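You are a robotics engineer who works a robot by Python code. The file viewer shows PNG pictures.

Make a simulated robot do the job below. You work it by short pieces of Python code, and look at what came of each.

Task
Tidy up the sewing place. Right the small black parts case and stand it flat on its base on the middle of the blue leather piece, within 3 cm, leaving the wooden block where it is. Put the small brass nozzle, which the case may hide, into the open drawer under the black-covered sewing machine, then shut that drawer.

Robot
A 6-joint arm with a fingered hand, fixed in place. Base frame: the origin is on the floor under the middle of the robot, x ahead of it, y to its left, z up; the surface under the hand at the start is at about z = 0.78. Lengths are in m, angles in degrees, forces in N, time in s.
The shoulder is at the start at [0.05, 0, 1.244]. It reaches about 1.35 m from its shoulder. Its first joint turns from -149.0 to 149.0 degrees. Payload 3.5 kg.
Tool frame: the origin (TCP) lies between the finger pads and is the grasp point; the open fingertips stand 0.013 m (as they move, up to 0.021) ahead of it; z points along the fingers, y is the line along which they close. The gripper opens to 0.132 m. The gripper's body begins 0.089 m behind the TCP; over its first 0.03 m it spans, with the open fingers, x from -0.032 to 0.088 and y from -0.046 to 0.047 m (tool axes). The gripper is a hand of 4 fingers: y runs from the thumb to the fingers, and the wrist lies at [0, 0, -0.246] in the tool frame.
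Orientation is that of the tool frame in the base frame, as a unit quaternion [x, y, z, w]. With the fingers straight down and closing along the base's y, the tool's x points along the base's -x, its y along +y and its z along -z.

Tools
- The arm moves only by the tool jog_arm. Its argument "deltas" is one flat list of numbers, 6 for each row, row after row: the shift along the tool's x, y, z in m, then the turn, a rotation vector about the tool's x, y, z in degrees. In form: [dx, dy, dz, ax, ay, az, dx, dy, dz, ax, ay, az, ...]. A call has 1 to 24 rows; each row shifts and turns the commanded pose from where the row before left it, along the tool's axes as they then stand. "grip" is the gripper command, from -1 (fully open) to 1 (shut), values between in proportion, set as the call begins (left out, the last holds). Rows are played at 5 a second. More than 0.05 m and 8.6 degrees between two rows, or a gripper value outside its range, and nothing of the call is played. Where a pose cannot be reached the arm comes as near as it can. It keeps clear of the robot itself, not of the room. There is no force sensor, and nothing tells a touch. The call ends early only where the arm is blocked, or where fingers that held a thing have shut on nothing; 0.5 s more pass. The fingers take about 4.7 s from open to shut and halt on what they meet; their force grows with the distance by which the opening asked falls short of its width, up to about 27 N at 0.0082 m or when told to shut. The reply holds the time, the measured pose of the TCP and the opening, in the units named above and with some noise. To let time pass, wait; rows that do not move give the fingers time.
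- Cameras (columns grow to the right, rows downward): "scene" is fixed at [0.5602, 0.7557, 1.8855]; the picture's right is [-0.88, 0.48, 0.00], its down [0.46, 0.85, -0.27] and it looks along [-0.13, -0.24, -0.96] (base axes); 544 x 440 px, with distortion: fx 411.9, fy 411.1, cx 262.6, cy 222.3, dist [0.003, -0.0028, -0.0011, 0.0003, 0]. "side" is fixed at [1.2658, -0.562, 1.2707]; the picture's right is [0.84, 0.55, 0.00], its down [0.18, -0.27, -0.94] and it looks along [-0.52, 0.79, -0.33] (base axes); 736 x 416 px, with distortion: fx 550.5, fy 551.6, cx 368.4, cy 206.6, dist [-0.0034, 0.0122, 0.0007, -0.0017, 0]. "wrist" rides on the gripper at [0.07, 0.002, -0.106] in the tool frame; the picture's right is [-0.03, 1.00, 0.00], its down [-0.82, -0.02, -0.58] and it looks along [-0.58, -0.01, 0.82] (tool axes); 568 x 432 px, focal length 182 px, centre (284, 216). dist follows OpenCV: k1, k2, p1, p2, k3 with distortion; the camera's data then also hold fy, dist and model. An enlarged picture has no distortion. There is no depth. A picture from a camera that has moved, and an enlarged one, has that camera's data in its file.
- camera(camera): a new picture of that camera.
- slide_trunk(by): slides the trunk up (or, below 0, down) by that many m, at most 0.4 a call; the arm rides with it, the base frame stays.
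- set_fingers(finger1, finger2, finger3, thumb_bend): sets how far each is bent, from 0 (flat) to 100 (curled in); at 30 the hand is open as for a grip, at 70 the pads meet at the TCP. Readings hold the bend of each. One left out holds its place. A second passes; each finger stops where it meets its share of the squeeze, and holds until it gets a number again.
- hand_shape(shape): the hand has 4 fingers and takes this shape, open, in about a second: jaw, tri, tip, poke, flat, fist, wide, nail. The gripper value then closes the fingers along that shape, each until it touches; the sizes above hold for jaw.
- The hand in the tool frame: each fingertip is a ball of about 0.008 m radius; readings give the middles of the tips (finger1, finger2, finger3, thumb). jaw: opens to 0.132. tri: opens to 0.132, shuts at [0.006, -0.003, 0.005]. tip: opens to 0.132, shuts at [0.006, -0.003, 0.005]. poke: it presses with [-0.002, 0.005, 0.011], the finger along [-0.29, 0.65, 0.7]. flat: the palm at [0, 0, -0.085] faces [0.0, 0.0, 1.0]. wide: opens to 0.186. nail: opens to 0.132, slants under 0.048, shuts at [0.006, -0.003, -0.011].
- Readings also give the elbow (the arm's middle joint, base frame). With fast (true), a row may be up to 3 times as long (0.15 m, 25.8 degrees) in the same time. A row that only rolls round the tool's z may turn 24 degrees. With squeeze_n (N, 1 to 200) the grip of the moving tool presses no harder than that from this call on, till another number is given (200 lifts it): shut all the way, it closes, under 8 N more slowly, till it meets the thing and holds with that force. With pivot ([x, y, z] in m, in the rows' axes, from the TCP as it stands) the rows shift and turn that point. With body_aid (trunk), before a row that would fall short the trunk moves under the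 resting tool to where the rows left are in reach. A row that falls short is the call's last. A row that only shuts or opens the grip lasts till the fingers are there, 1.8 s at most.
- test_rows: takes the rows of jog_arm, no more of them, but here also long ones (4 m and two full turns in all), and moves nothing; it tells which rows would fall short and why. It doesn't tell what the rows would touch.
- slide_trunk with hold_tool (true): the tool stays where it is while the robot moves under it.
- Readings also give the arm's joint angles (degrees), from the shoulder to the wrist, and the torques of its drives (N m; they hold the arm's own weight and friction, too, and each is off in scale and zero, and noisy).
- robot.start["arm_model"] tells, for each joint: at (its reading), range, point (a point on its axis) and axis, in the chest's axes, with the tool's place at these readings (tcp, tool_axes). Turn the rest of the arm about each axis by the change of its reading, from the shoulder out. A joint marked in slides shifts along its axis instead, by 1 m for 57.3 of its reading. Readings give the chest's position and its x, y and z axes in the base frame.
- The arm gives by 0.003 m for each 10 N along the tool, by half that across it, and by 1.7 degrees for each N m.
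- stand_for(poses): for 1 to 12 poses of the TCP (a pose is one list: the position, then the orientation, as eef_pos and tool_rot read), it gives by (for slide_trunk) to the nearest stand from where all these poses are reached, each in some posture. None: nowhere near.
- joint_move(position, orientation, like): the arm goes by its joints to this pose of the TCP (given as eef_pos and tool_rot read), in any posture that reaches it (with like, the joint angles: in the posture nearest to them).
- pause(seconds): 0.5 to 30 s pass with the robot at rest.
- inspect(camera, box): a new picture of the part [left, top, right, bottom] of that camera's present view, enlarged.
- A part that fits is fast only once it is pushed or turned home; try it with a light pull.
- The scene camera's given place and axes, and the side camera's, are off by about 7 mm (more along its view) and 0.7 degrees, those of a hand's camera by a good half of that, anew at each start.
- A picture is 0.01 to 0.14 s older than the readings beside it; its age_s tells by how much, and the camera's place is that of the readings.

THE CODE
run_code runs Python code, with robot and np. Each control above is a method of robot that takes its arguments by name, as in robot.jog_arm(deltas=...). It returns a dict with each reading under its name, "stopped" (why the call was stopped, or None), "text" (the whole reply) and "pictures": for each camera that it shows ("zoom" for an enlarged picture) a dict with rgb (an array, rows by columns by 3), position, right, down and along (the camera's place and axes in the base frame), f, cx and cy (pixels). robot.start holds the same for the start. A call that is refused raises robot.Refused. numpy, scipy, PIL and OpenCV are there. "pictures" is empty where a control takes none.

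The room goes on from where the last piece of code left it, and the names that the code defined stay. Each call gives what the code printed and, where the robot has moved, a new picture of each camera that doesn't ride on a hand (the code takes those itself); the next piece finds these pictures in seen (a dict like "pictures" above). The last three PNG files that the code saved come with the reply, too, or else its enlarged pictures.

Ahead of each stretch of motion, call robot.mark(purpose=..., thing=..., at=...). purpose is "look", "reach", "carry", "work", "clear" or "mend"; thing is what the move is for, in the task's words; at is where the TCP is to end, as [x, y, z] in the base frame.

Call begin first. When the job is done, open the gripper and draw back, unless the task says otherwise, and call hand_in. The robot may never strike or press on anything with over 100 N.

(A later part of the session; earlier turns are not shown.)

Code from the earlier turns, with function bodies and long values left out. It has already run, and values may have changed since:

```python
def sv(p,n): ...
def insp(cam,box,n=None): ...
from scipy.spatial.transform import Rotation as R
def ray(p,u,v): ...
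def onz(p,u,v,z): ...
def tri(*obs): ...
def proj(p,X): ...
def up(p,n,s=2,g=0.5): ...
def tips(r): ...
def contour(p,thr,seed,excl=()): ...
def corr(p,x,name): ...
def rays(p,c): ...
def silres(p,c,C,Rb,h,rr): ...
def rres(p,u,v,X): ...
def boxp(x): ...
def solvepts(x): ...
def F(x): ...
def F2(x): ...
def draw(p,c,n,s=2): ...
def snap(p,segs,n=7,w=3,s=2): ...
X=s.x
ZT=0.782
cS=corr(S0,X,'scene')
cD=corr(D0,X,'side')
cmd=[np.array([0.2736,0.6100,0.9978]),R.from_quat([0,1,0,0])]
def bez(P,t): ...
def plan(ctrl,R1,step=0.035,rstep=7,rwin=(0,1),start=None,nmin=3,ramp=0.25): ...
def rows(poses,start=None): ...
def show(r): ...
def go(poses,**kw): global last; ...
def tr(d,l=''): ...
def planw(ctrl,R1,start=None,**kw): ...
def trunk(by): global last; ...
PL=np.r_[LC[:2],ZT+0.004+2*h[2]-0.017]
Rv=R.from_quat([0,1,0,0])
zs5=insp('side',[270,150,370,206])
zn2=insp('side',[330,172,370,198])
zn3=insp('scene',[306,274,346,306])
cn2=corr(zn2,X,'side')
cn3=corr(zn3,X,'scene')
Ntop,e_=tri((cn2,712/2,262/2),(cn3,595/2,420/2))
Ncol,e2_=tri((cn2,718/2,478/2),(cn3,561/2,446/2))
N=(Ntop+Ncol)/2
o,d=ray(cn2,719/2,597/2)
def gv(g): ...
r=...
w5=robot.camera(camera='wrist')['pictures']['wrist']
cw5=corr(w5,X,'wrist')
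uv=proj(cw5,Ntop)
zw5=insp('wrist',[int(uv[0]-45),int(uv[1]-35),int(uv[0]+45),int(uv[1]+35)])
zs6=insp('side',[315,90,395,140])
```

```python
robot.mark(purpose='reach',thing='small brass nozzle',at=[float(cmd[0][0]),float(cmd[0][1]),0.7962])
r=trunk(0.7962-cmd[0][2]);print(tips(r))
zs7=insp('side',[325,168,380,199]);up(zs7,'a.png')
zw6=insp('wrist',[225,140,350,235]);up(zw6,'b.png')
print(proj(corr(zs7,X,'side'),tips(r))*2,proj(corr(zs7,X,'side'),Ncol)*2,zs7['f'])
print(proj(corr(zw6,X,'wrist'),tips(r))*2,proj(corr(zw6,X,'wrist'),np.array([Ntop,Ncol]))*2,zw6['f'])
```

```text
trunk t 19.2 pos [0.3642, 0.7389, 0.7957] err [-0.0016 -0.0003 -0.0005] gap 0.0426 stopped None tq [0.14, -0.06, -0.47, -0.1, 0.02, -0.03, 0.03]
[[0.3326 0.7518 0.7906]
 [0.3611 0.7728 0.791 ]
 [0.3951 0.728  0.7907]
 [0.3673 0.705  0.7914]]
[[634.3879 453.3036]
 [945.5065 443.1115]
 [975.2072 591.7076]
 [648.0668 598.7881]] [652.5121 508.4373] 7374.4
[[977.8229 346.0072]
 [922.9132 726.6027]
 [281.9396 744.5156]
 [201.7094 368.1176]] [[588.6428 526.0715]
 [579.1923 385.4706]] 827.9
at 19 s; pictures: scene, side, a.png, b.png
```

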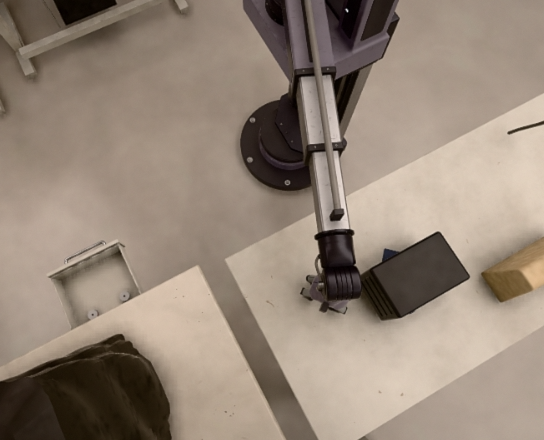

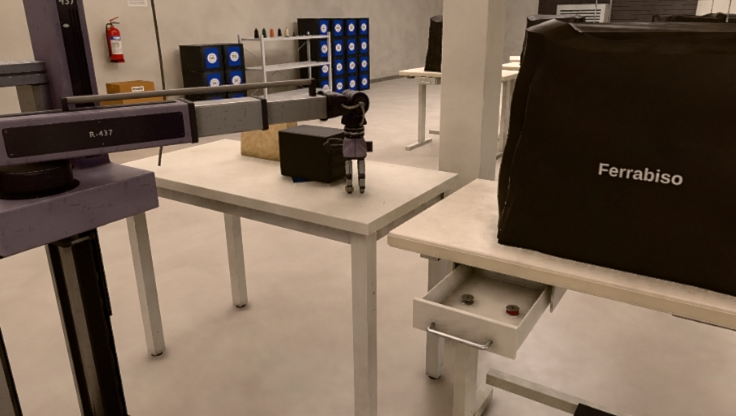

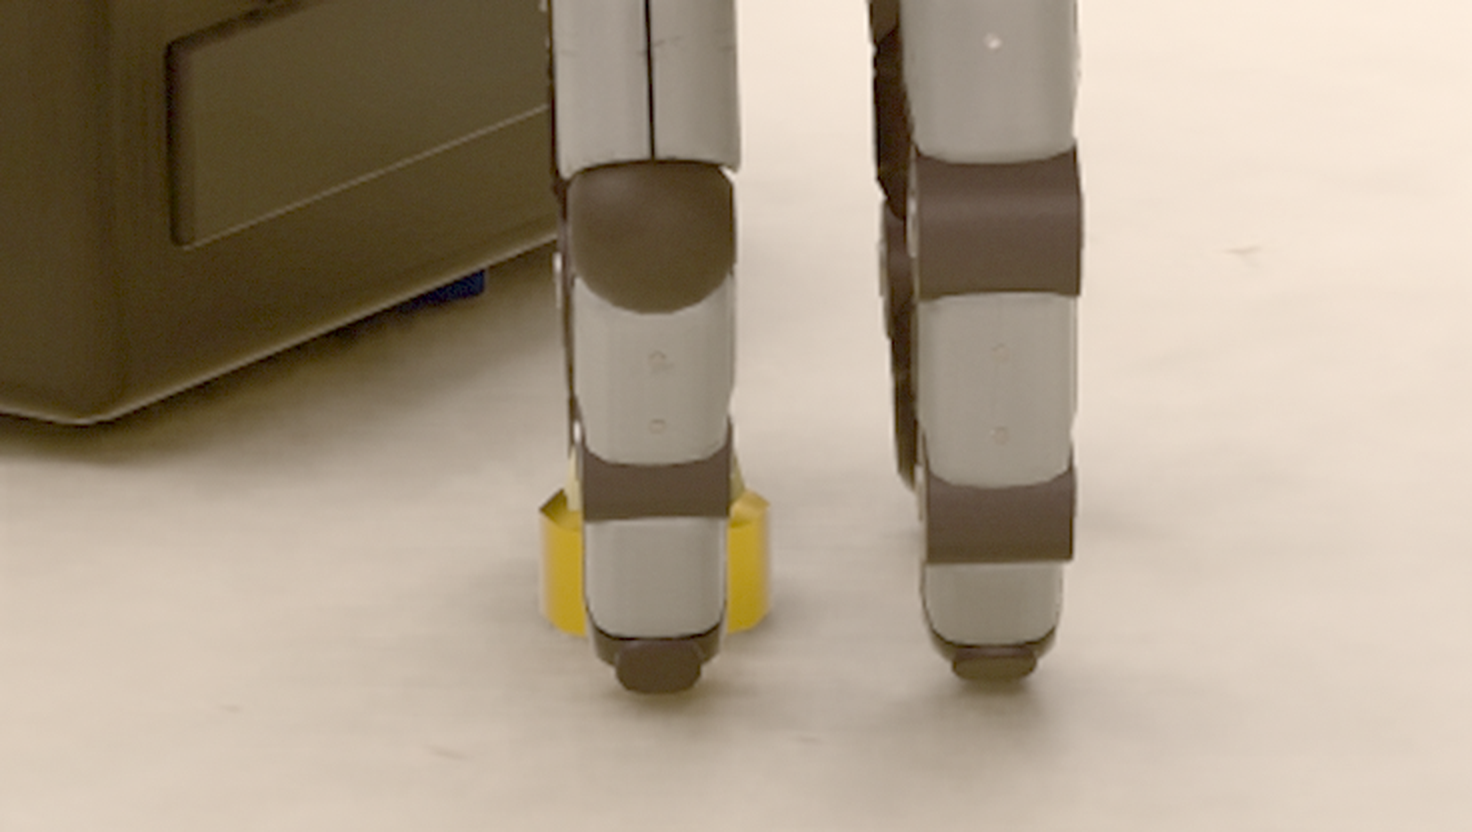

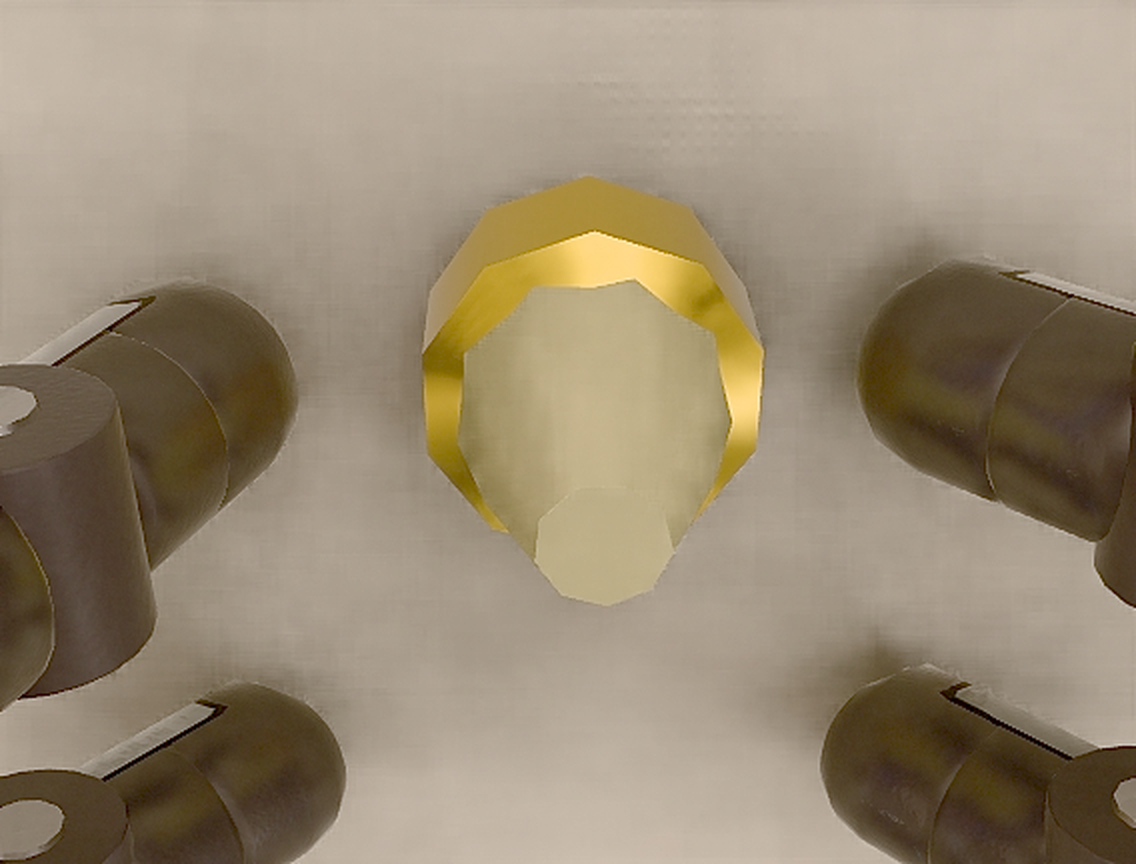

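```python
r=go([tuple(cmd)],grip=1,squeeze_n=12);print(r['text'])
zw7=insp('wrist',[225,140,350,235]);up(zw7,'a.png')
zd=insp('side',[395,245,585,375]);up(zd,'b.png')
zd2=insp('scene',[30,225,170,345]);up(zd2,'c.png',g=0.9)
```

```text
t 22.4 pos [0.3658, 0.7388, 0.7956] err [-0.     -0.0004 -0.0006] rot err [ 0.3258  0.109  -0.0577] gap 0.0127 stopped None
t: 22.4
eef_pos: [0.3658, 0.7388, 0.7956]
tool_rot: [-0.317, 0.949, 0.003, 0.0]
finger_gap: 0.0127
shape: wide
bend: [64.0, 71.0, 71.0, 64.0]
fingertips: [[0.0181, 0.0191, 0.0048], [-0.0186, 0.0061, 0.0047], [-0.0188, -0.0044, 0.0048], [0.0181, -0.0165, 0.0048]]
joint angles: [-66.9, 0.0, 9.3, 9.1, 0.2, -89.8, -60.1]
joint torques: [-0.16, -0.06, -0.46, -0.28, 0.02, -0.02, 0.03]
elbow: [0.3238, 0.644, 1.0388]
joints allow a turn about the tool's z of: [230.0, -110.0]
trunk travel left (down, up): [-0.707, 0.263]
chest position: [0.0005, -0.0012, 1.0434]
chest axes: [[1.0, 0.0, 0.0], [0.0, 1.0, 0.0], [0.0, 0.0, 1.0]]
at 22 s; pictures: scene, side, a.png, b.png, c.png
```

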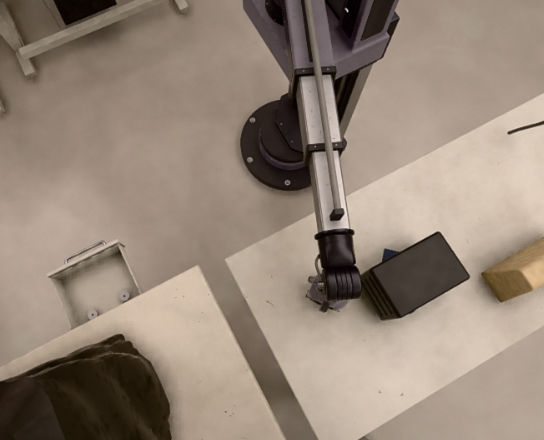

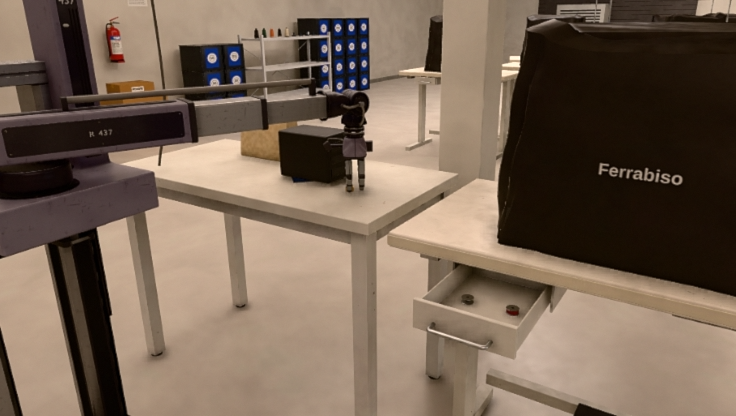

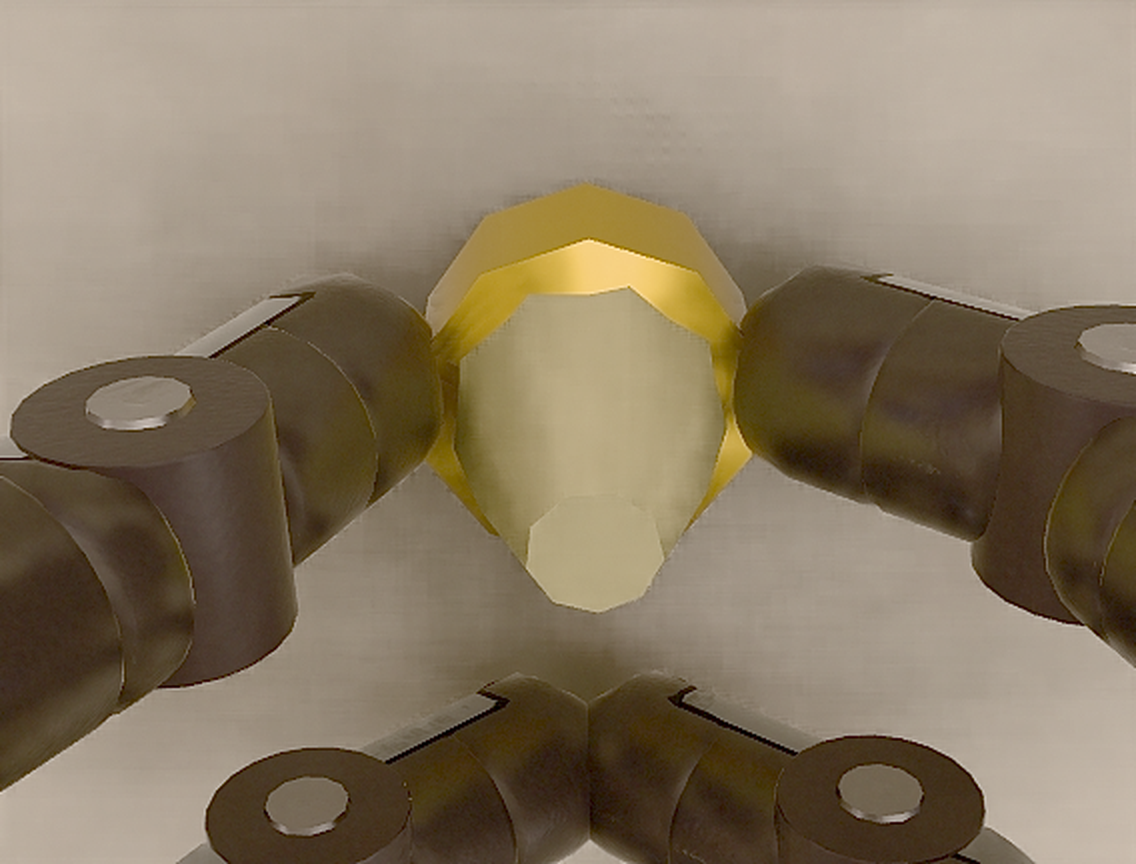

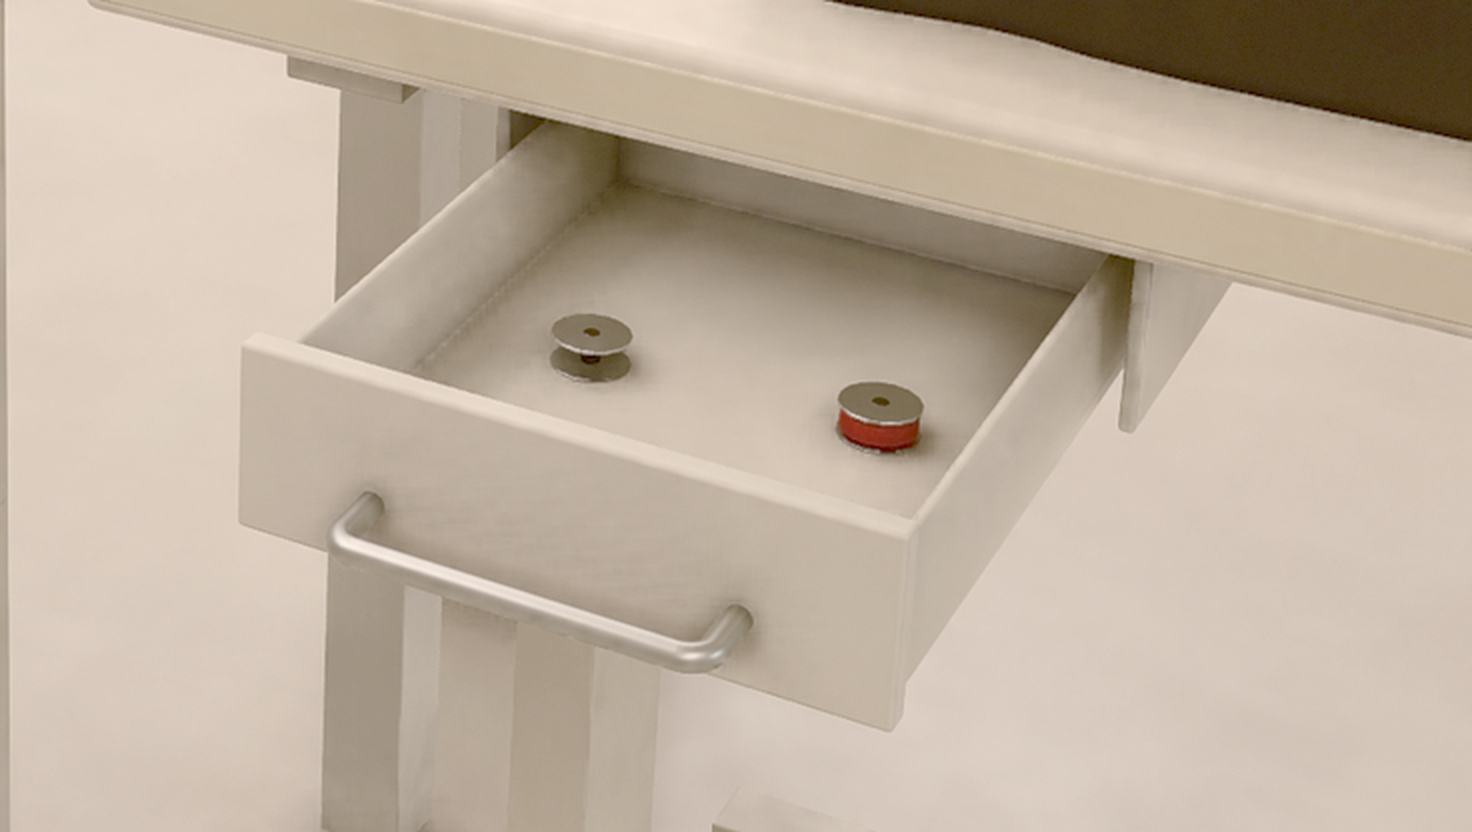

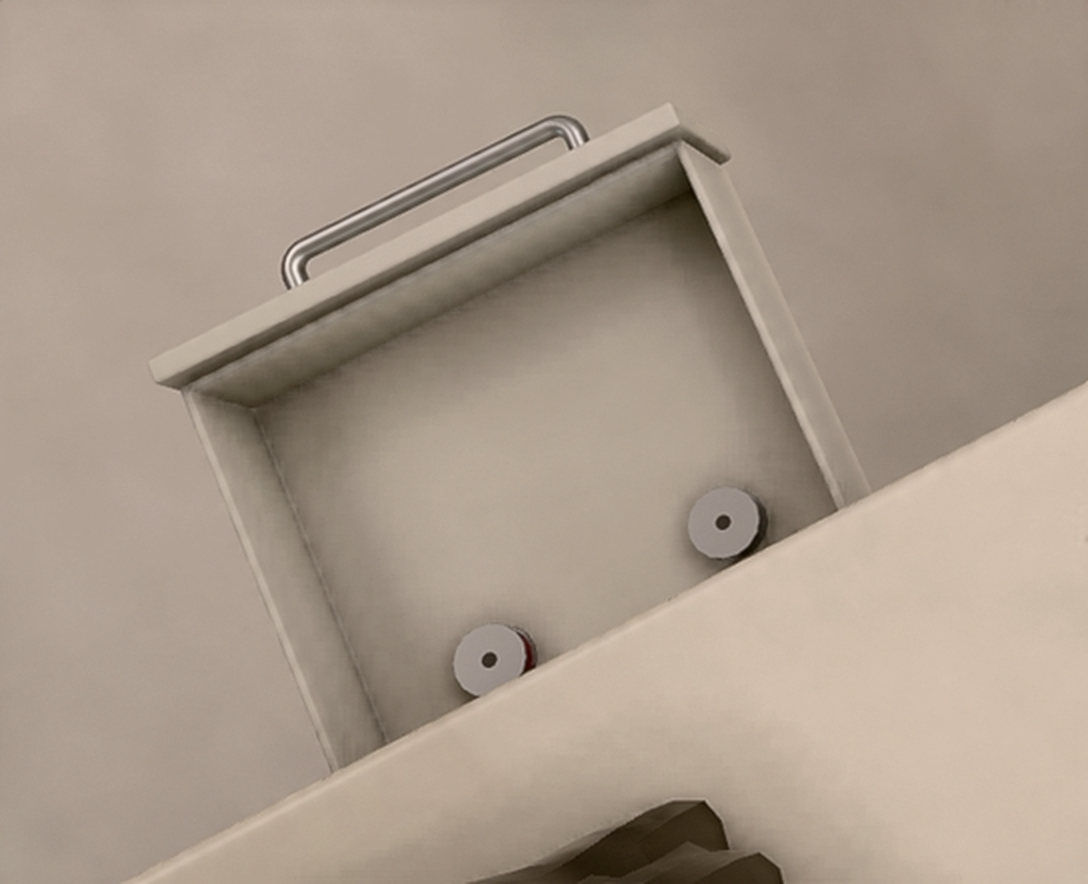

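```python
cd=corr(zd,X,'side');cd2=corr(zd2,X,'scene')
def onax(p,u,v,k,val):
    o,d=ray(p,u,v);return o+d*(val-o[k])/d[k]
def t2(a,b): return tri((cd,a[0]/2-.25,a[1]/2-.25),(cd2,b[0]/2-.25,b[1]/2-.25))
print('front top L outer',t2((242,345),(669,102)),'R outer',t2((906,539),(148,363)))
print('front top L inner',t2((259,332),(680,122)),'R inner',t2((917,521),(158,383)))
print('handle',t2((342,545),(567,124)),t2((696,659),(293,257)))
b1=t2((592,331),(723,522))[0];b2=t2((880,401),(489,659))[0];print(b1,b2)
print('bobbin lower flange top',onax(cd,590/2,361/2,1,b1[1]))
print('front bottom',onax(cd,241/2,523/2,1,0.316),onax(cd,893/2,731/2,1,0.316))
for z in (0.670,0.674,0.678):print(z,'floor corner',onz(cd2,257/2,408/2,z),'back corner',onz(cd,620/2,183/2,z))
print('wall tops',onz(cd2,197/2,388/2,0.727),onz(cd2,676/2,143/2,0.727))
print('housing plate',[onax(cd,1134/2,432/2,0,x) for x in (1.005,1.01,1.015)],[onax(cd,497/2,130/2,0,x) for x in (0.785,0.79,0.795)])
print('table edge',onz(cd2,130/2,883/2,0.779),onz(cd2,1087/2,381/2,0.779),'underside',onax(cd,800/2,178/2,1,0.507))
print('cover',onz(cD,498,243,0.782),onz(cD,735,295,0.782),onz(cS,170,425,0.782),tri((cD,527,26),(cS,125,335)))
Rd=Rv
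DP=np.array([0.918,0.408,0.690])
st_=[cmd[0]+[0,0,0.06],cmd[1]]
P4=planw([[0.62,0.50],DP],Rd,start=st_,step=0.042,rstep=6)
print(len(P4),robot.test_rows(deltas=rows(P4,start=st_))['text'])
print(np.array([p for p,_ in P4]))
```

```text
front top L outer (array([0.7949, 0.3174, 0.735 ]), array([0.0001, 0.0001])) R outer (array([1.0091, 0.3179, 0.7352]), array([0.0003, 0.0003]))
front top L inner (array([0.7948, 0.3272, 0.7351]), array([0.0008, 0.0008])) R inner (array([1.0086, 0.3274, 0.7359]), array([0.0001, 0.0001]))
handle (array([0.8442, 0.2907, 0.6929]), array([0.0009, 0.0009])) (array([0.96  , 0.2896, 0.6941]), array([0.0001, 0.0001]))
[0.8515 0.4659 0.6887] [0.9515 0.4715 0.689 ]
bobbin lower flange top [0.8516 0.4659 0.677 ]
front bottom [0.7969 0.316  0.6721] [1.0108 0.316  0.6731]
0.67 floor corner [1.0029 0.3314 0.67  ] back corner [0.7997 0.6152 0.67  ]
0.674 floor corner [1.0014 0.3328 0.674 ] back corner [0.8028 0.6074 0.674 ]
0.678 floor corner [1.     0.3342 0.678 ] back corner [0.8059 0.5996 0.678 ]
wall tops [0.9994 0.3332 0.727 ] [0.8004 0.3311 0.727 ]
housing plate [array([1.005 , 0.5981, 0.6323]), array([1.01  , 0.5757, 0.6447]), array([1.015 , 0.5534, 0.6571])] [array([0.785 , 0.5296, 0.7227]), array([0.79  , 0.5182, 0.7284]), array([0.795 , 0.5069, 0.7342])]
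table edge [1.0612 0.5051 0.779 ] [0.6916 0.5038 0.779 ] underside [0.9068 0.507  0.7441]
cover [0.873  0.5772 0.782 ] [1.3329 0.5737 0.782 ] [0.8531 0.8294 0.782 ] (array([0.8023, 0.6704, 1.2384]), array([0.0656, 0.0656]))
21 would fall short: row 16, 20 (row 16: the arm can't take that pose from this posture; short by 0.029 m and 2.0 degrees; another posture of the arm reaches the last pose; with body_aid the robot looks for a place from which the rows are in reach)
fingertips at the last pose, as now bent (base frame): [[0.899, 0.426, 0.79], [0.935, 0.413, 0.79], [0.935, 0.403, 0.79], [0.899, 0.39, 0.79]]
[[0.3707 0.7347 0.8562]
 [0.3807 0.7254 0.8562]
 [0.3961 0.7114 0.8562]
 [0.417  0.6929 0.8562]
 [0.4437 0.6703 0.8562]
 [0.4748 0.645  0.8562]
 [0.5067 0.6205 0.8562]
 [0.5392 0.5968 0.8562]
 [0.5724 0.574  0.8562]
 [0.6061 0.5521 0.8562]
 [0.6405 0.5311 0.8562]
 [0.6755 0.5112 0.8562]
 [0.711  0.4923 0.8562]
 [0.7471 0.4746 0.8562]
 [0.7838 0.4579 0.8562]
 [0.8207 0.4424 0.8562]
 [0.8532 0.4299 0.8562]
 [0.8793 0.4206 0.8562]
 [0.8989 0.4141 0.8562]
 [0.9118 0.4099 0.8562]
 [0.918  0.408  0.8562]]
at 22 s; pictures: scene, side
```

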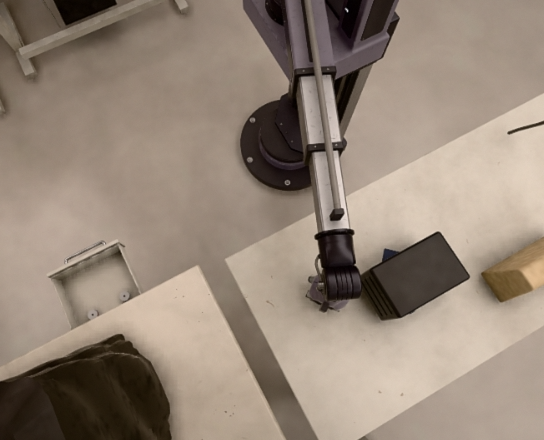

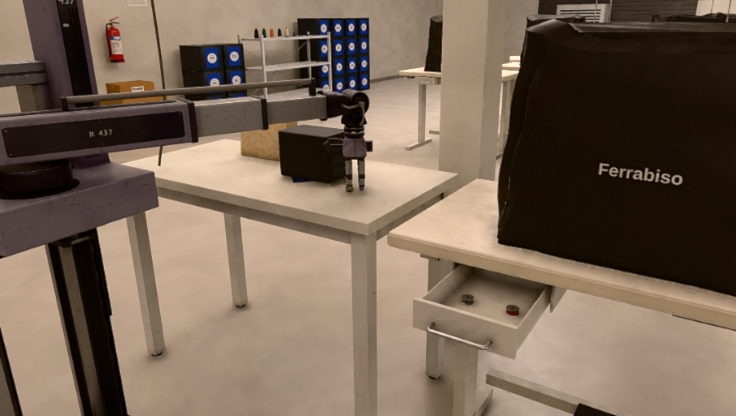

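```python
robot.mark(purpose='carry',thing='small brass nozzle',at=[float(a) for a in DP])
r=trunk(0.06);print(r['text'])
zw8=insp('wrist',[225,140,350,235]);up(zw8,'a.png',s=1)
zs8=insp('side',[315,150,395,200]);up(zs8,'b.png',s=1)
for stp in (0.042,0.037):
  P4=planw([[0.62,0.50],DP],Rd,step=stp,rstep=6)
  for dz in (-0.002,-0.001,0,0.001,0.002):
    Q=[(p+[0,0,dz*(i+1)/len(P4)],q) for i,(p,q) in enumerate(P4)]
    tr(rows(Q),(len(Q),dz))
```

```text
trunk t 23.6 pos [0.3646, 0.7382, 0.8549] err [-0.0012 -0.001  -0.0013] gap 0.0123 stopped None tq [0.31, -0.06, -0.38, -0.21, 0.02, -0.04, 0.01]
t: 23.6
eef_pos: [0.3646, 0.7382, 0.8549]
tool_rot: [-0.317, 0.949, 0.002, 0.0]
finger_gap: 0.0123
shape: wide
bend: [64.0, 71.0, 71.0, 64.0]
fingertips: [[0.0181, 0.0191, 0.0048], [-0.0186, 0.0061, 0.0047], [-0.0188, -0.0044, 0.0048], [0.0181, -0.0165, 0.0048]]
joint angles: [-66.9, 0.0, 9.3, 9.1, 0.2, -89.8, -60.1]
joint torques: [0.31, -0.06, -0.38, -0.21, 0.02, -0.04, 0.01]
elbow: [0.3266, 0.6469, 1.1001]
trunk travel left (down, up): [-0.767, 0.203]
chest position: [0.0001, -0.0001, 1.1021]
chest axes: [[1.0, 0.0, 0.0], [0.0, 1.0, -0.0001], [0.0, 0.0001, 1.0]]
(21, -0.002) every row is in reach
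(21, -0.001) would fall short: row 16, 20 (row 16: the arm can't take that pose from this posture; short by 0.029 m and 2.0 degrees; another posture of the arm reaches the last pose; with body_aid the robot looks for a place from which the rows are in reach)
(21, 0) would fall short: row 16, 20 (row 16: the arm can't take that pose from this posture; short by 0.029 m and 2.0 degrees; another posture of the arm reaches the last pose; with body_aid the robot looks for a place from which the rows are in reach)
(21, 0.001) would fall short: row 16, 20 (row 16: the arm can't take that pose from this posture; short by 0.029 m and 2.0 degrees; another posture of the arm reaches the last pose; with body_aid the robot looks for a place from which the rows are in reach)
(21, 0.002) would fall short: row 14 (row 14: the arm can't take that pose from this posture; short by 0.031 m and 2.0 degrees; no clear posture reaches the last pose from here; with body_aid the robot looks for a place from which the rows are in reach)
(23, -0.002) every row is in reach
(23, -0.001) would fall short: row 16, 20 (row 16: the arm can't take that pose from this posture; short by 0.024 m and 2.0 degrees; another posture of the arm reaches the last pose; with body_aid the robot looks for a place from which the rows are in reach)
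(23, 0) would fall short: row 16, 20 (row 16: the arm can't take that pose from this posture; short by 0.024 m and 2.0 degrees; another posture of the arm reaches the last pose; with body_aid the robot looks for a place from which the rows are in reach)
(23, 0.001) would fall short: row 16, 20 (row 16: the arm can't take that pose from this posture; short by 0.024 m and 2.0 degrees; another posture of the arm reaches the last pose; with body_aid the robot looks for a place from which the rows are in reach)
(23, 0.002) would fall short: row 14 (row 14: the arm can't take that pose from this posture; short by 0.025 m and 2.0 degrees; no clear posture reaches the last pose from here; with body_aid the robot looks for a place from which the rows are in reach)
at 24 s; pictures: scene, side, a.png, b.png
```

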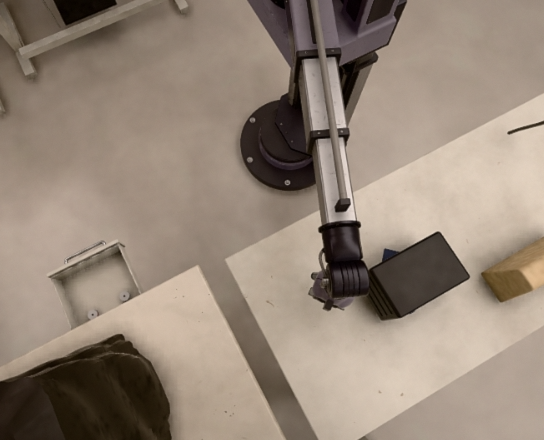

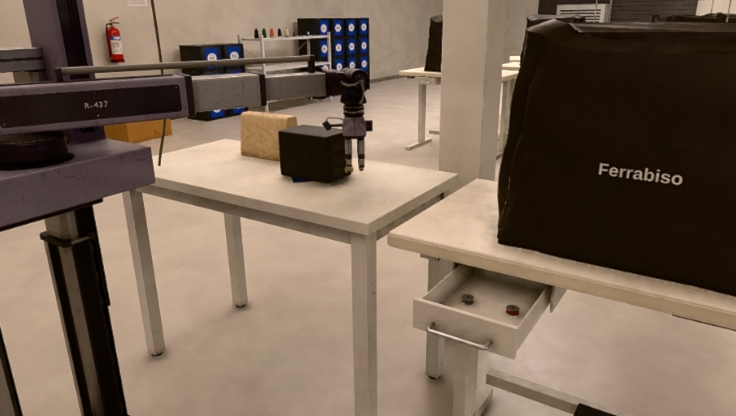

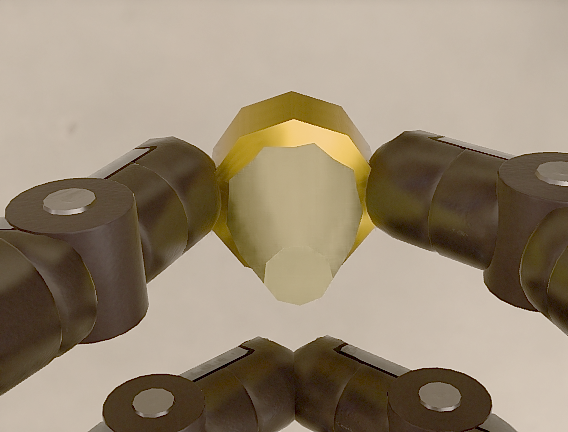

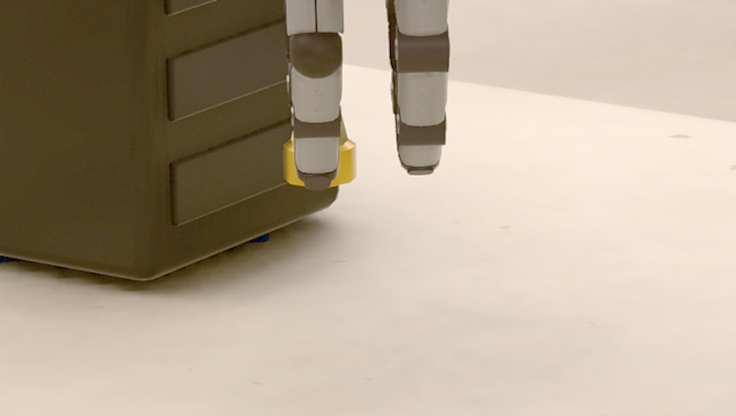

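```python
def trim(P,rng=np.arange(-0.008,0.0081,0.0005)):
    p0=cmd[0];D=P[-1][0][:2]-p0[:2]
    def mk(dz): return [(p+[0,0,dz*((p[:2]-p0[:2])@D)/(D@D)],q) for p,q in P]
    ok=[dz for dz in rng if robot.test_rows(deltas=rows(mk(dz)))['text'].startswith('every')]
    print('ok trims',np.array(ok))
    return mk(ok[len(ok)//2]) if ok else None
P4=planw([[0.62,0.50],DP],Rd,step=0.042,rstep=6)
Q=trim(P4)
if Q:
    r=go(Q);cmd[0]=P4[-1][0].copy();print(r['text'])
    w9=robot.camera(camera='wrist')['pictures']['wrist'];draw(w9,proj(corr(w9,X,'wrist'),np.array([b1,b2,[0.7949,0.3174,0.735],[1.0091,0.3179,0.7352]])),'a.png')
    zs9=insp('side',[400,170,580,330]);draw(zs9,proj(corr(zs9,X,'side'),tips(r)),'b.png')
```

```text
ok trims [-0.002  -0.0015 -0.001 ]
t 28.4 pos [0.9158, 0.4069, 0.8565] err [-0.0022 -0.0011  0.0018] rot err [-0.1146  0.1146 -0.2292] gap 0.0123 stopped None
t: 28.4
eef_pos: [0.9158, 0.4069, 0.8565]
tool_rot: [0.002, 1.0, -0.001, -0.001]
finger_gap: 0.0123
shape: wide
bend: [64.0, 71.0, 71.0, 64.0]
fingertips: [[0.0181, 0.0191, 0.0048], [-0.0186, 0.0061, 0.0047], [-0.0188, -0.0044, 0.0048], [0.0181, -0.0165, 0.0048]]
joint angles: [-25.1, 0.0, 13.7, 13.6, 0.0, -90.1, -64.7]
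joint torques: [-0.35, -0.04, -0.36, -0.22, -0.04, 0.0, 0.04]
elbow: [0.8243, 0.3641, 1.1046]
joints allow a turn about the tool's z of: [0.0, 0.0]
trunk travel left (down, up): [-0.767, 0.203]
chest position: [0.0001, -0.0002, 1.1022]
chest axes: [[1.0, 0.0, 0.0], [0.0, 1.0, 0.0], [0.0, 0.0, 1.0]]
at 28 s; pictures: scene, side, a.png, b.png
```

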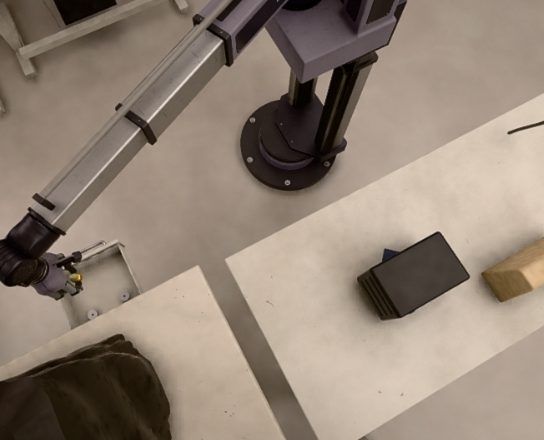

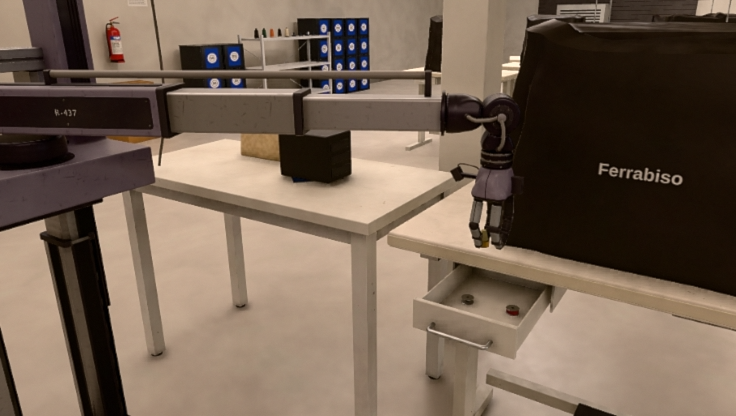

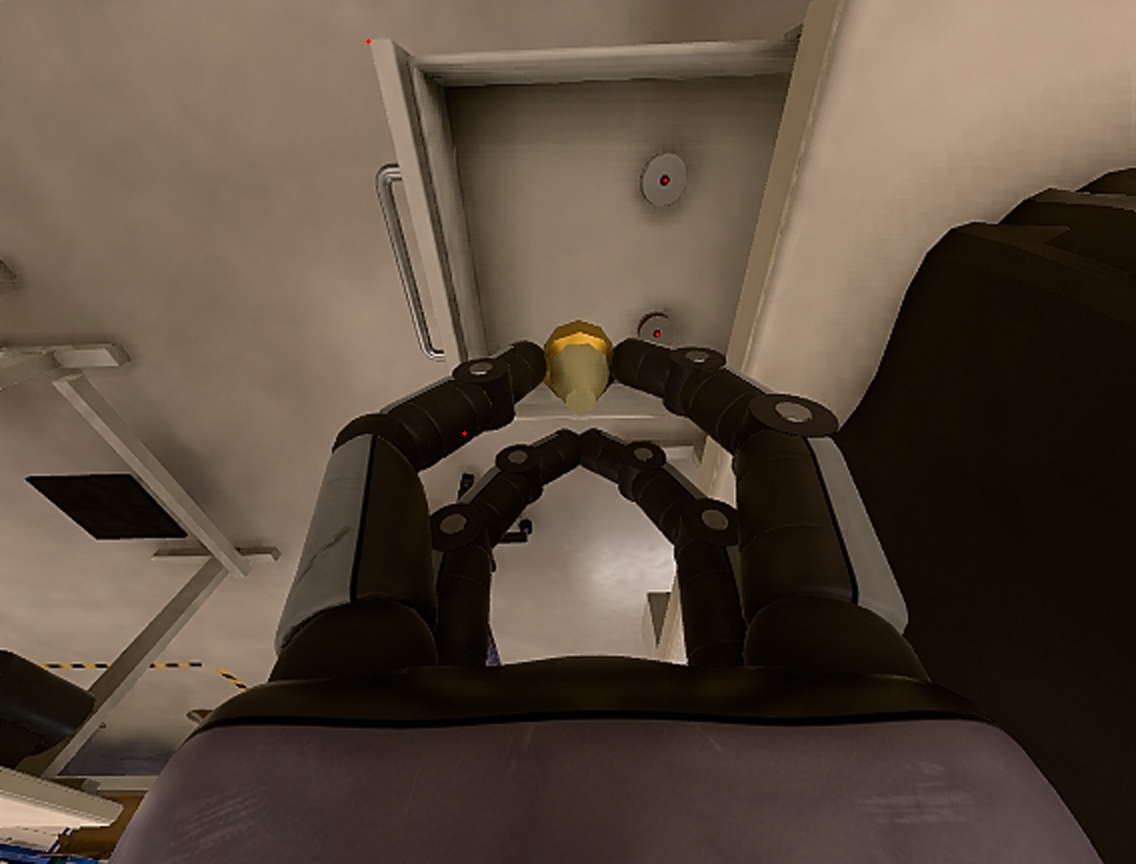

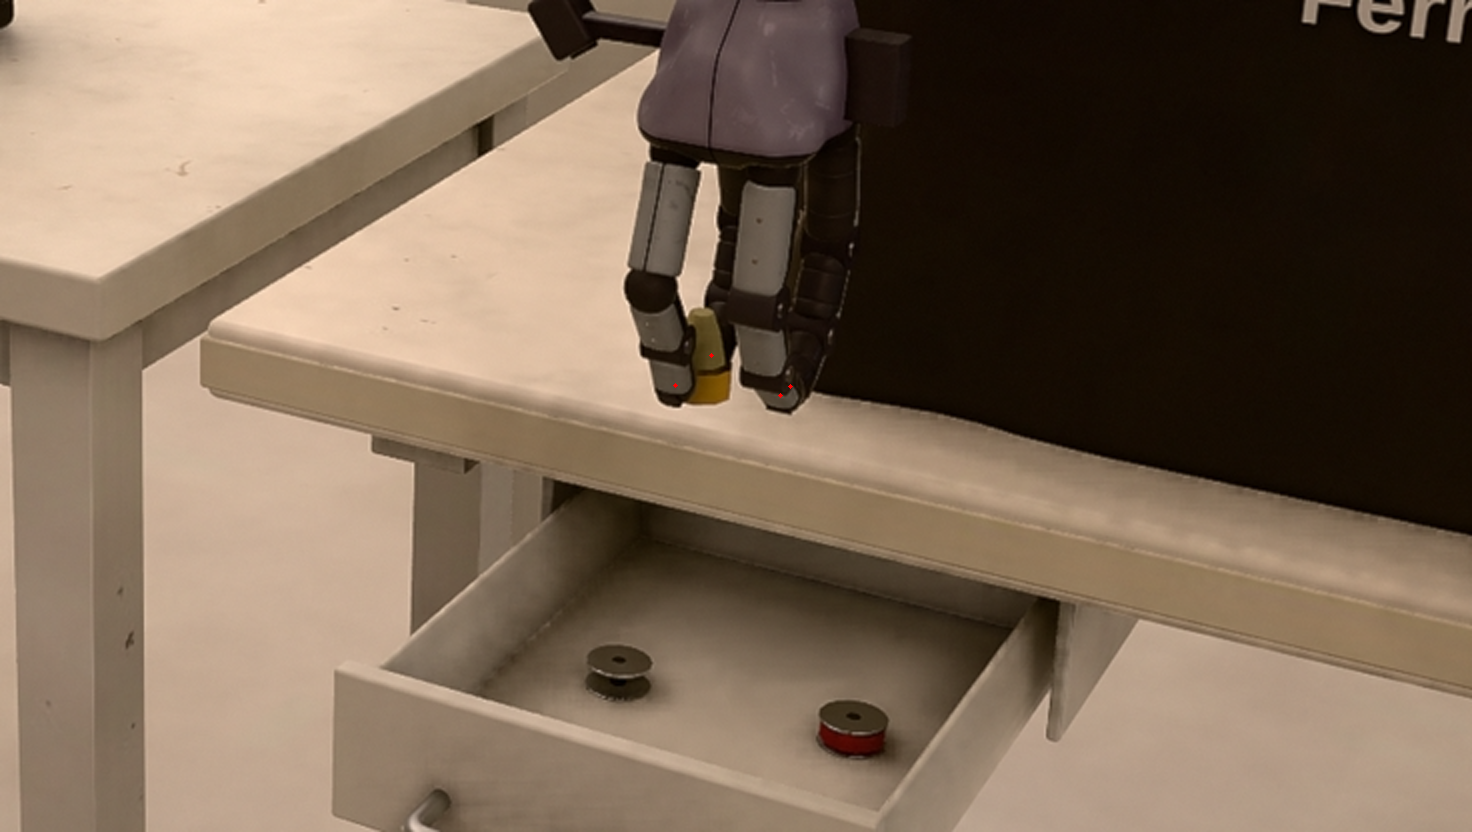

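```python
cmd[0][:2]=[0.9162,0.4071]
r=trunk(0.6905-cmd[0][2]);print(r['text'])
zs10=insp('side',[440,275,530,326]);up(zs10,'a.png',g=0.7)
zw10=insp('wrist',[225,140,350,235]);up(zw10,'b.png',s=1)
w10=robot.camera(camera='wrist')['pictures']['wrist'];up(w10,'c.png',g=0.7)
```

```text
trunk t 30.6 pos [0.9143, 0.407, 0.6899] err [-0.0019 -0.0001 -0.0006] gap 0.0123 stopped None tq [-0.07, -0.08, -0.18, 0.3, 0.01, -0.05, 0.04]
t: 30.6
eef_pos: [0.9143, 0.407, 0.6899]
tool_rot: [0.002, 1.0, -0.001, -0.001]
finger_gap: 0.0123
shape: wide
bend: [64.0, 71.0, 71.0, 64.0]
fingertips: [[0.0181, 0.0191, 0.0048], [-0.0186, 0.0061, 0.0047], [-0.0188, -0.0044, 0.0048], [0.0181, -0.0165, 0.0048]]
joint angles: [-25.1, 0.0, 13.7, 13.6, 0.0, -90.1, -64.7]
joint torques: [-0.07, -0.08, -0.18, 0.3, 0.01, -0.05, 0.04]
elbow: [0.828, 0.3648, 0.9357]
trunk travel left (down, up): [-0.601, 0.369]
chest position: [-0.0005, 0.0008, 0.937]
chest axes: [[1.0, 0.0, -0.0001], [0.0, 1.0, 0.0], [0.0001, 0.0, 1.0]]
at 31 s; pictures: scene, side, a.png, b.png, c.png
```

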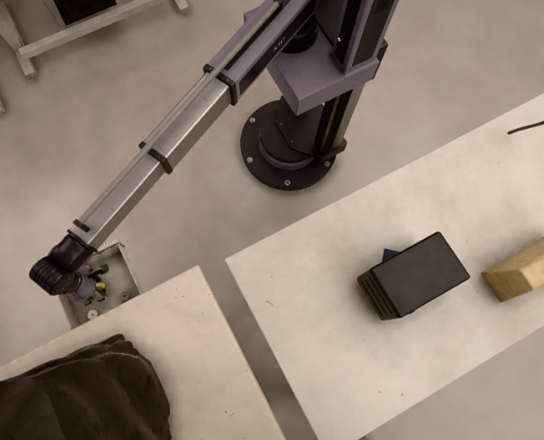

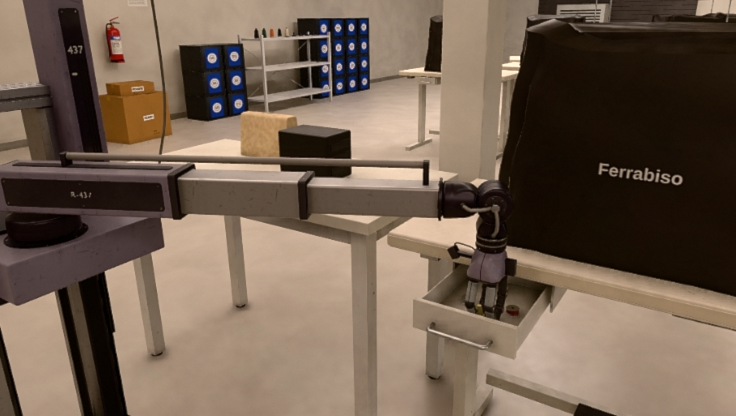

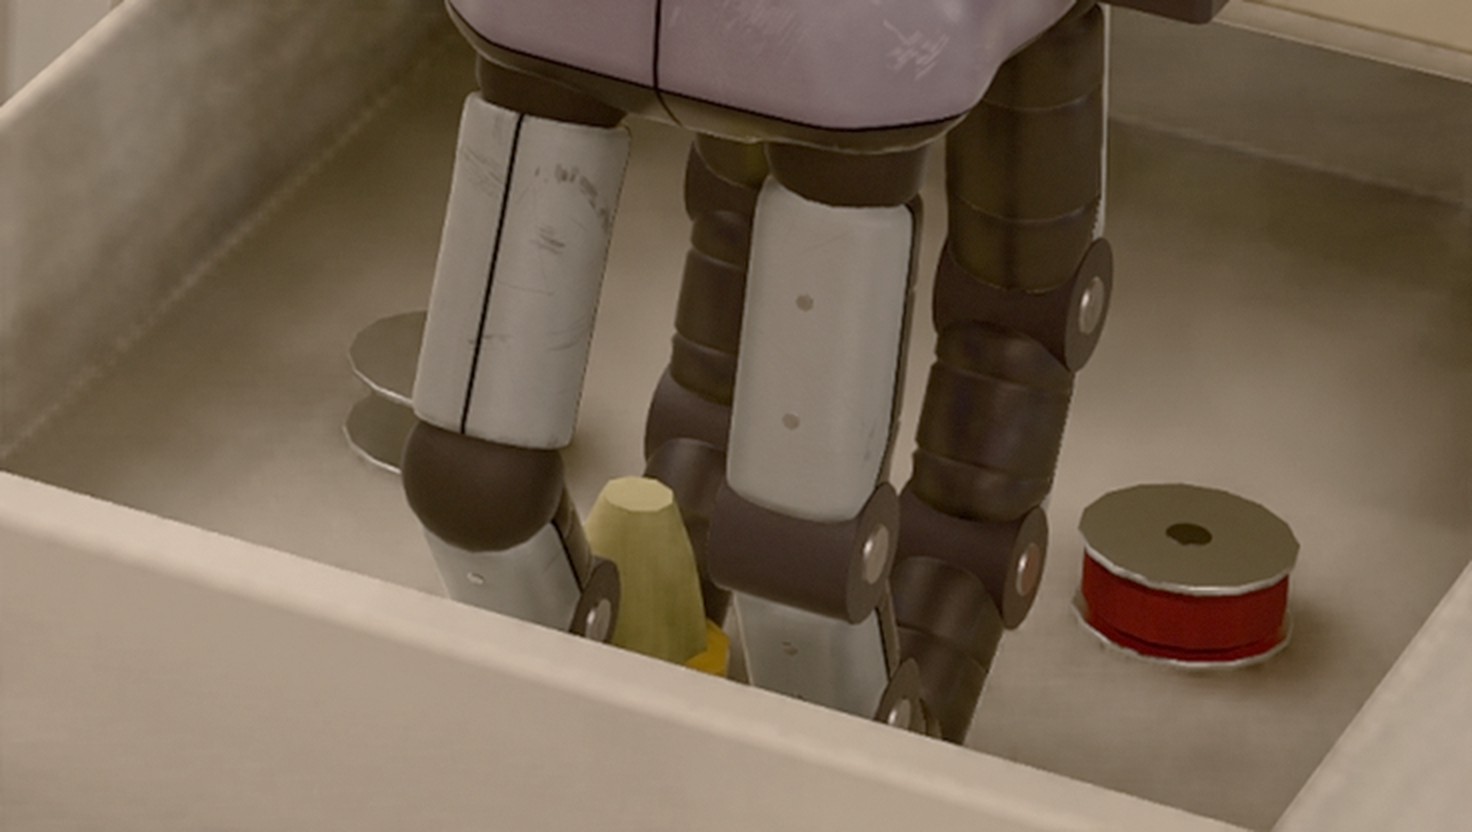

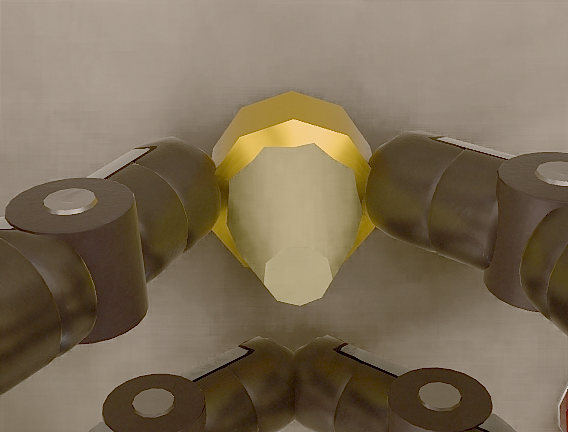

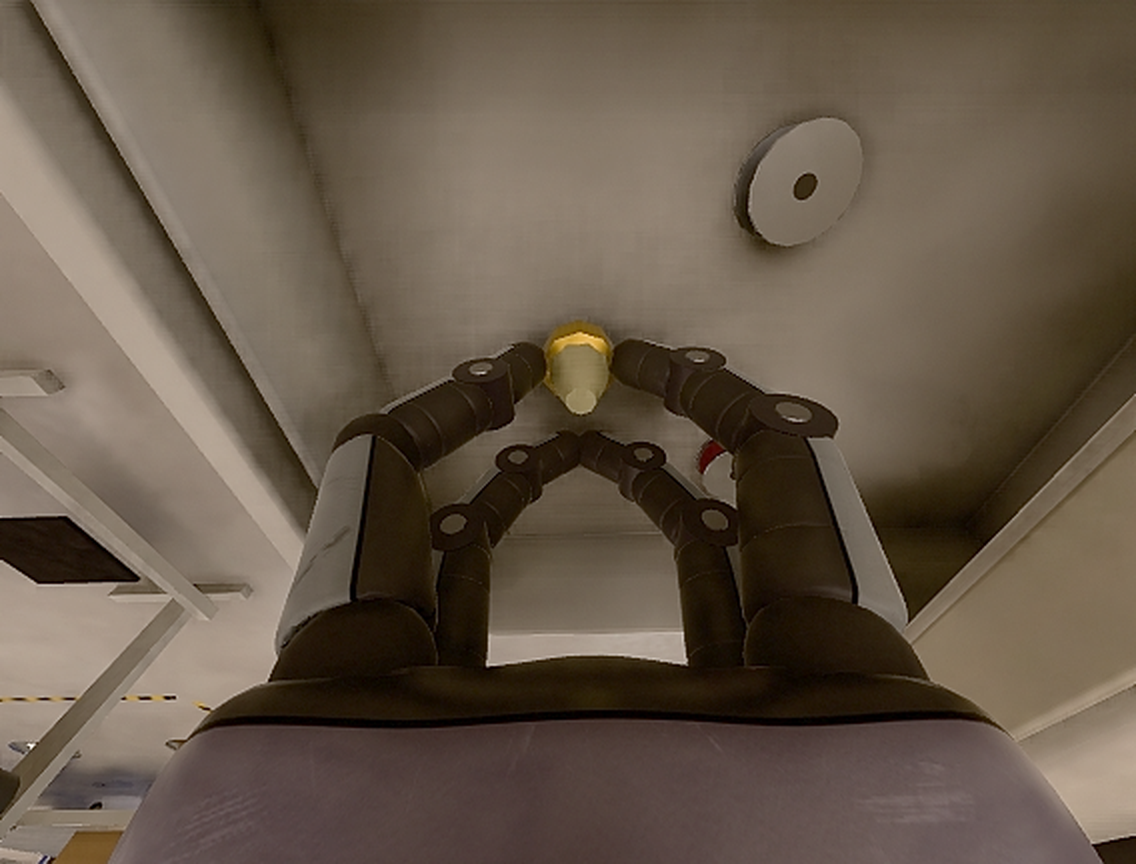

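```python
zt_=onax(corr(zs10,X,'side'),320,246.5,1,0.408);print('nozzle top',zt_)
import json
def ft(d):
    t=robot.test_rows(deltas=d)['text'];return np.array(json.loads(t.split('(base frame):')[1].strip().split('\n')[0]))
def sync():
    a=ft([0,0,0,0,0,0]).mean(0)
    M=np.stack([(ft([float(v) for v in np.r_[3*np.eye(3)[k],0,0,0]]).mean(0)-a)/3 for k in range(3)],1)
    U,_,Vt=np.linalg.svd(M);Rr=R.from_matrix(U@Vt)
    p=a-Rr.apply(np.mean(last['fingertips'],0))
    print('sync',p,p-cmd[0],np.degrees((Rr*cmd[1].inv()).as_rotvec()));cmd[:]=[p,Rr]
if zt_[2]<0.712:
    robot.mark(purpose='clear',thing='small brass nozzle',at=[0.915,0.407,0.77])
    r=go([tuple(cmd)],grip=gv(0.042));print(r['fingertips'])
    if r['finger_gap']>0.036:
        trunk(0.08);sync()
        w11=robot.camera(camera='wrist')['pictures']['wrist'];up(w11,'a.png',g=0.7)
        zs11=insp('side',[395,245,585,375]);up(zs11,'b.png',g=0.7)
        Rp=R.from_euler('x',70,degrees=True)*Rv;print(Rp.apply([0,0,1]))
        P5=planw([[0.902,0.25]],Rp,step=0.03,rstep=7.5)
        print(len(P5),robot.test_rows(deltas=rows(P5))['text'])
```

```text
nozzle top [0.9011 0.408  0.7096]
t 32.1 pos [0.9153, 0.4064, 0.6911] err [-0.0009 -0.0007  0.0006] rot err [-0.1146  0.1146 -0.2292] gap 0.042 stopped None
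[[0.0179, 0.0299, 0.0047], [-0.018, 0.0297, 0.0045], [-0.0178, -0.0292, 0.0048], [0.0185, -0.0288, 0.005]]
trunk t 33.5 pos [0.9159, 0.4069, 0.7697] err [-0.0003 -0.0002 -0.0008] gap 0.0419 stopped None tq [-0.1, -0.03, -0.19, 0.09, 0.01, -0.04, 0.04]
Traceback (most recent call last):
  File "code25", line 15, in <module>
    trunk(0.08);sync()
                ~~~~^^
  File "code25", line 7, in sync
    M=np.stack([(ft([float(v) for v in np.r_[3*np.eye(3)[k],0,0,0]]).mean(0)-a)/3 for k in range(3)],1)
                 ~~^^^^^^^^^^^^^^^^^^^^^^^^^^^^^^^^^^^^^^^^^^^^^^^^^
  File "code25", line 4, in ft
    t=robot.test_rows(deltas=d)['text'];return np.array(json.loads(t.split('(base frame):')[1].strip().split('\n')[0]))
      ~~~~~~~~~~~~~~~^^^^^^^^^^
Refused: 3.0 is not a number from -1.5 to 1.5
at 34 s; pictures: scene, side
```

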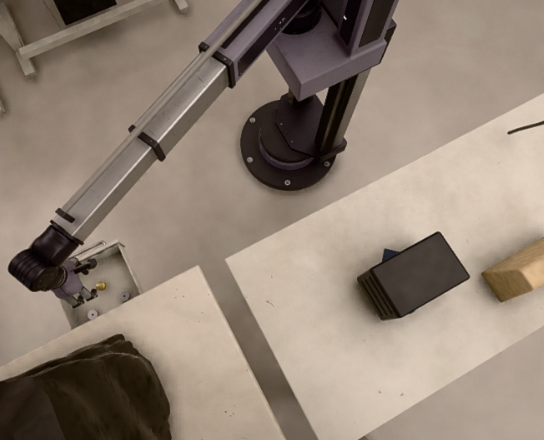

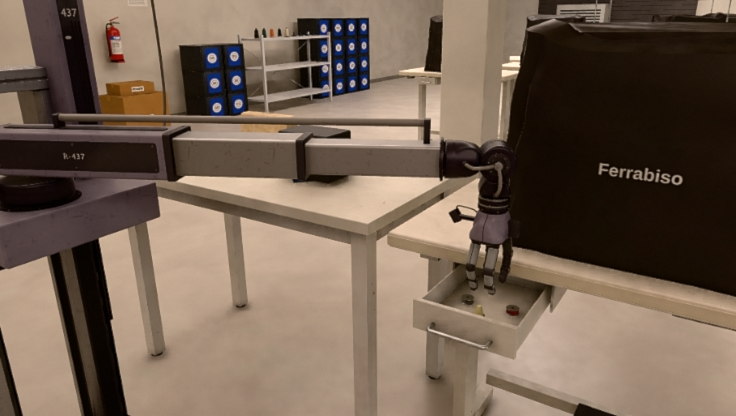

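```python
def sync():
    a=ft([0,0,0,0,0,0]).mean(0)
    M=np.stack([(ft([float(v) for v in np.r_[1.5*np.eye(3)[k],0,0,0]]*2).mean(0)-a)/3 for k in range(3)],1)
    U,_,Vt=np.linalg.svd(M);Rr=R.from_matrix(U@Vt)
    p=a-Rr.apply(np.mean(last['fingertips'],0))
    print('sync',p,p-cmd[0],np.degrees((Rr*cmd[1].inv()).as_rotvec()));return [p,Rr]
sy=sync()
w11=robot.camera(camera='wrist')['pictures']['wrist'];up(w11,'a.png',g=0.6)
zs11=insp('side',[395,245,585,375]);up(zs11,'b.png',g=0.7)
up(w9,'c.png',g=0.6)
Rp=R.from_euler('x',70,degrees=True)*Rv;print(Rp.apply([0,0,1]))
for s_ in (cmd,sy):
    P5=planw([[0.902,0.25]],Rp,start=s_,step=0.03,rstep=7.5)
    print(len(P5),robot.test_rows(deltas=rows(P5,start=s_))['text'])
```

```text
sync [0.9162 0.4069 0.7699] [-0.     -0.0002 -0.0006] [0.0286 0.0191 0.0096]
[ 0.      0.9397 -0.342 ]
16 every row is in reach
fingertips at the last pose, as now bent (base frame): [[0.884, 0.264, 0.958], [0.92, 0.264, 0.958], [0.92, 0.244, 0.903], [0.884, 0.244, 0.903]]
16 every row is in reach
fingertips at the last pose, as now bent (base frame): [[0.884, 0.264, 0.958], [0.92, 0.264, 0.958], [0.92, 0.245, 0.903], [0.884, 0.245, 0.903]]
at 34 s; pictures: scene, side, a.png, b.png, c.png
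```

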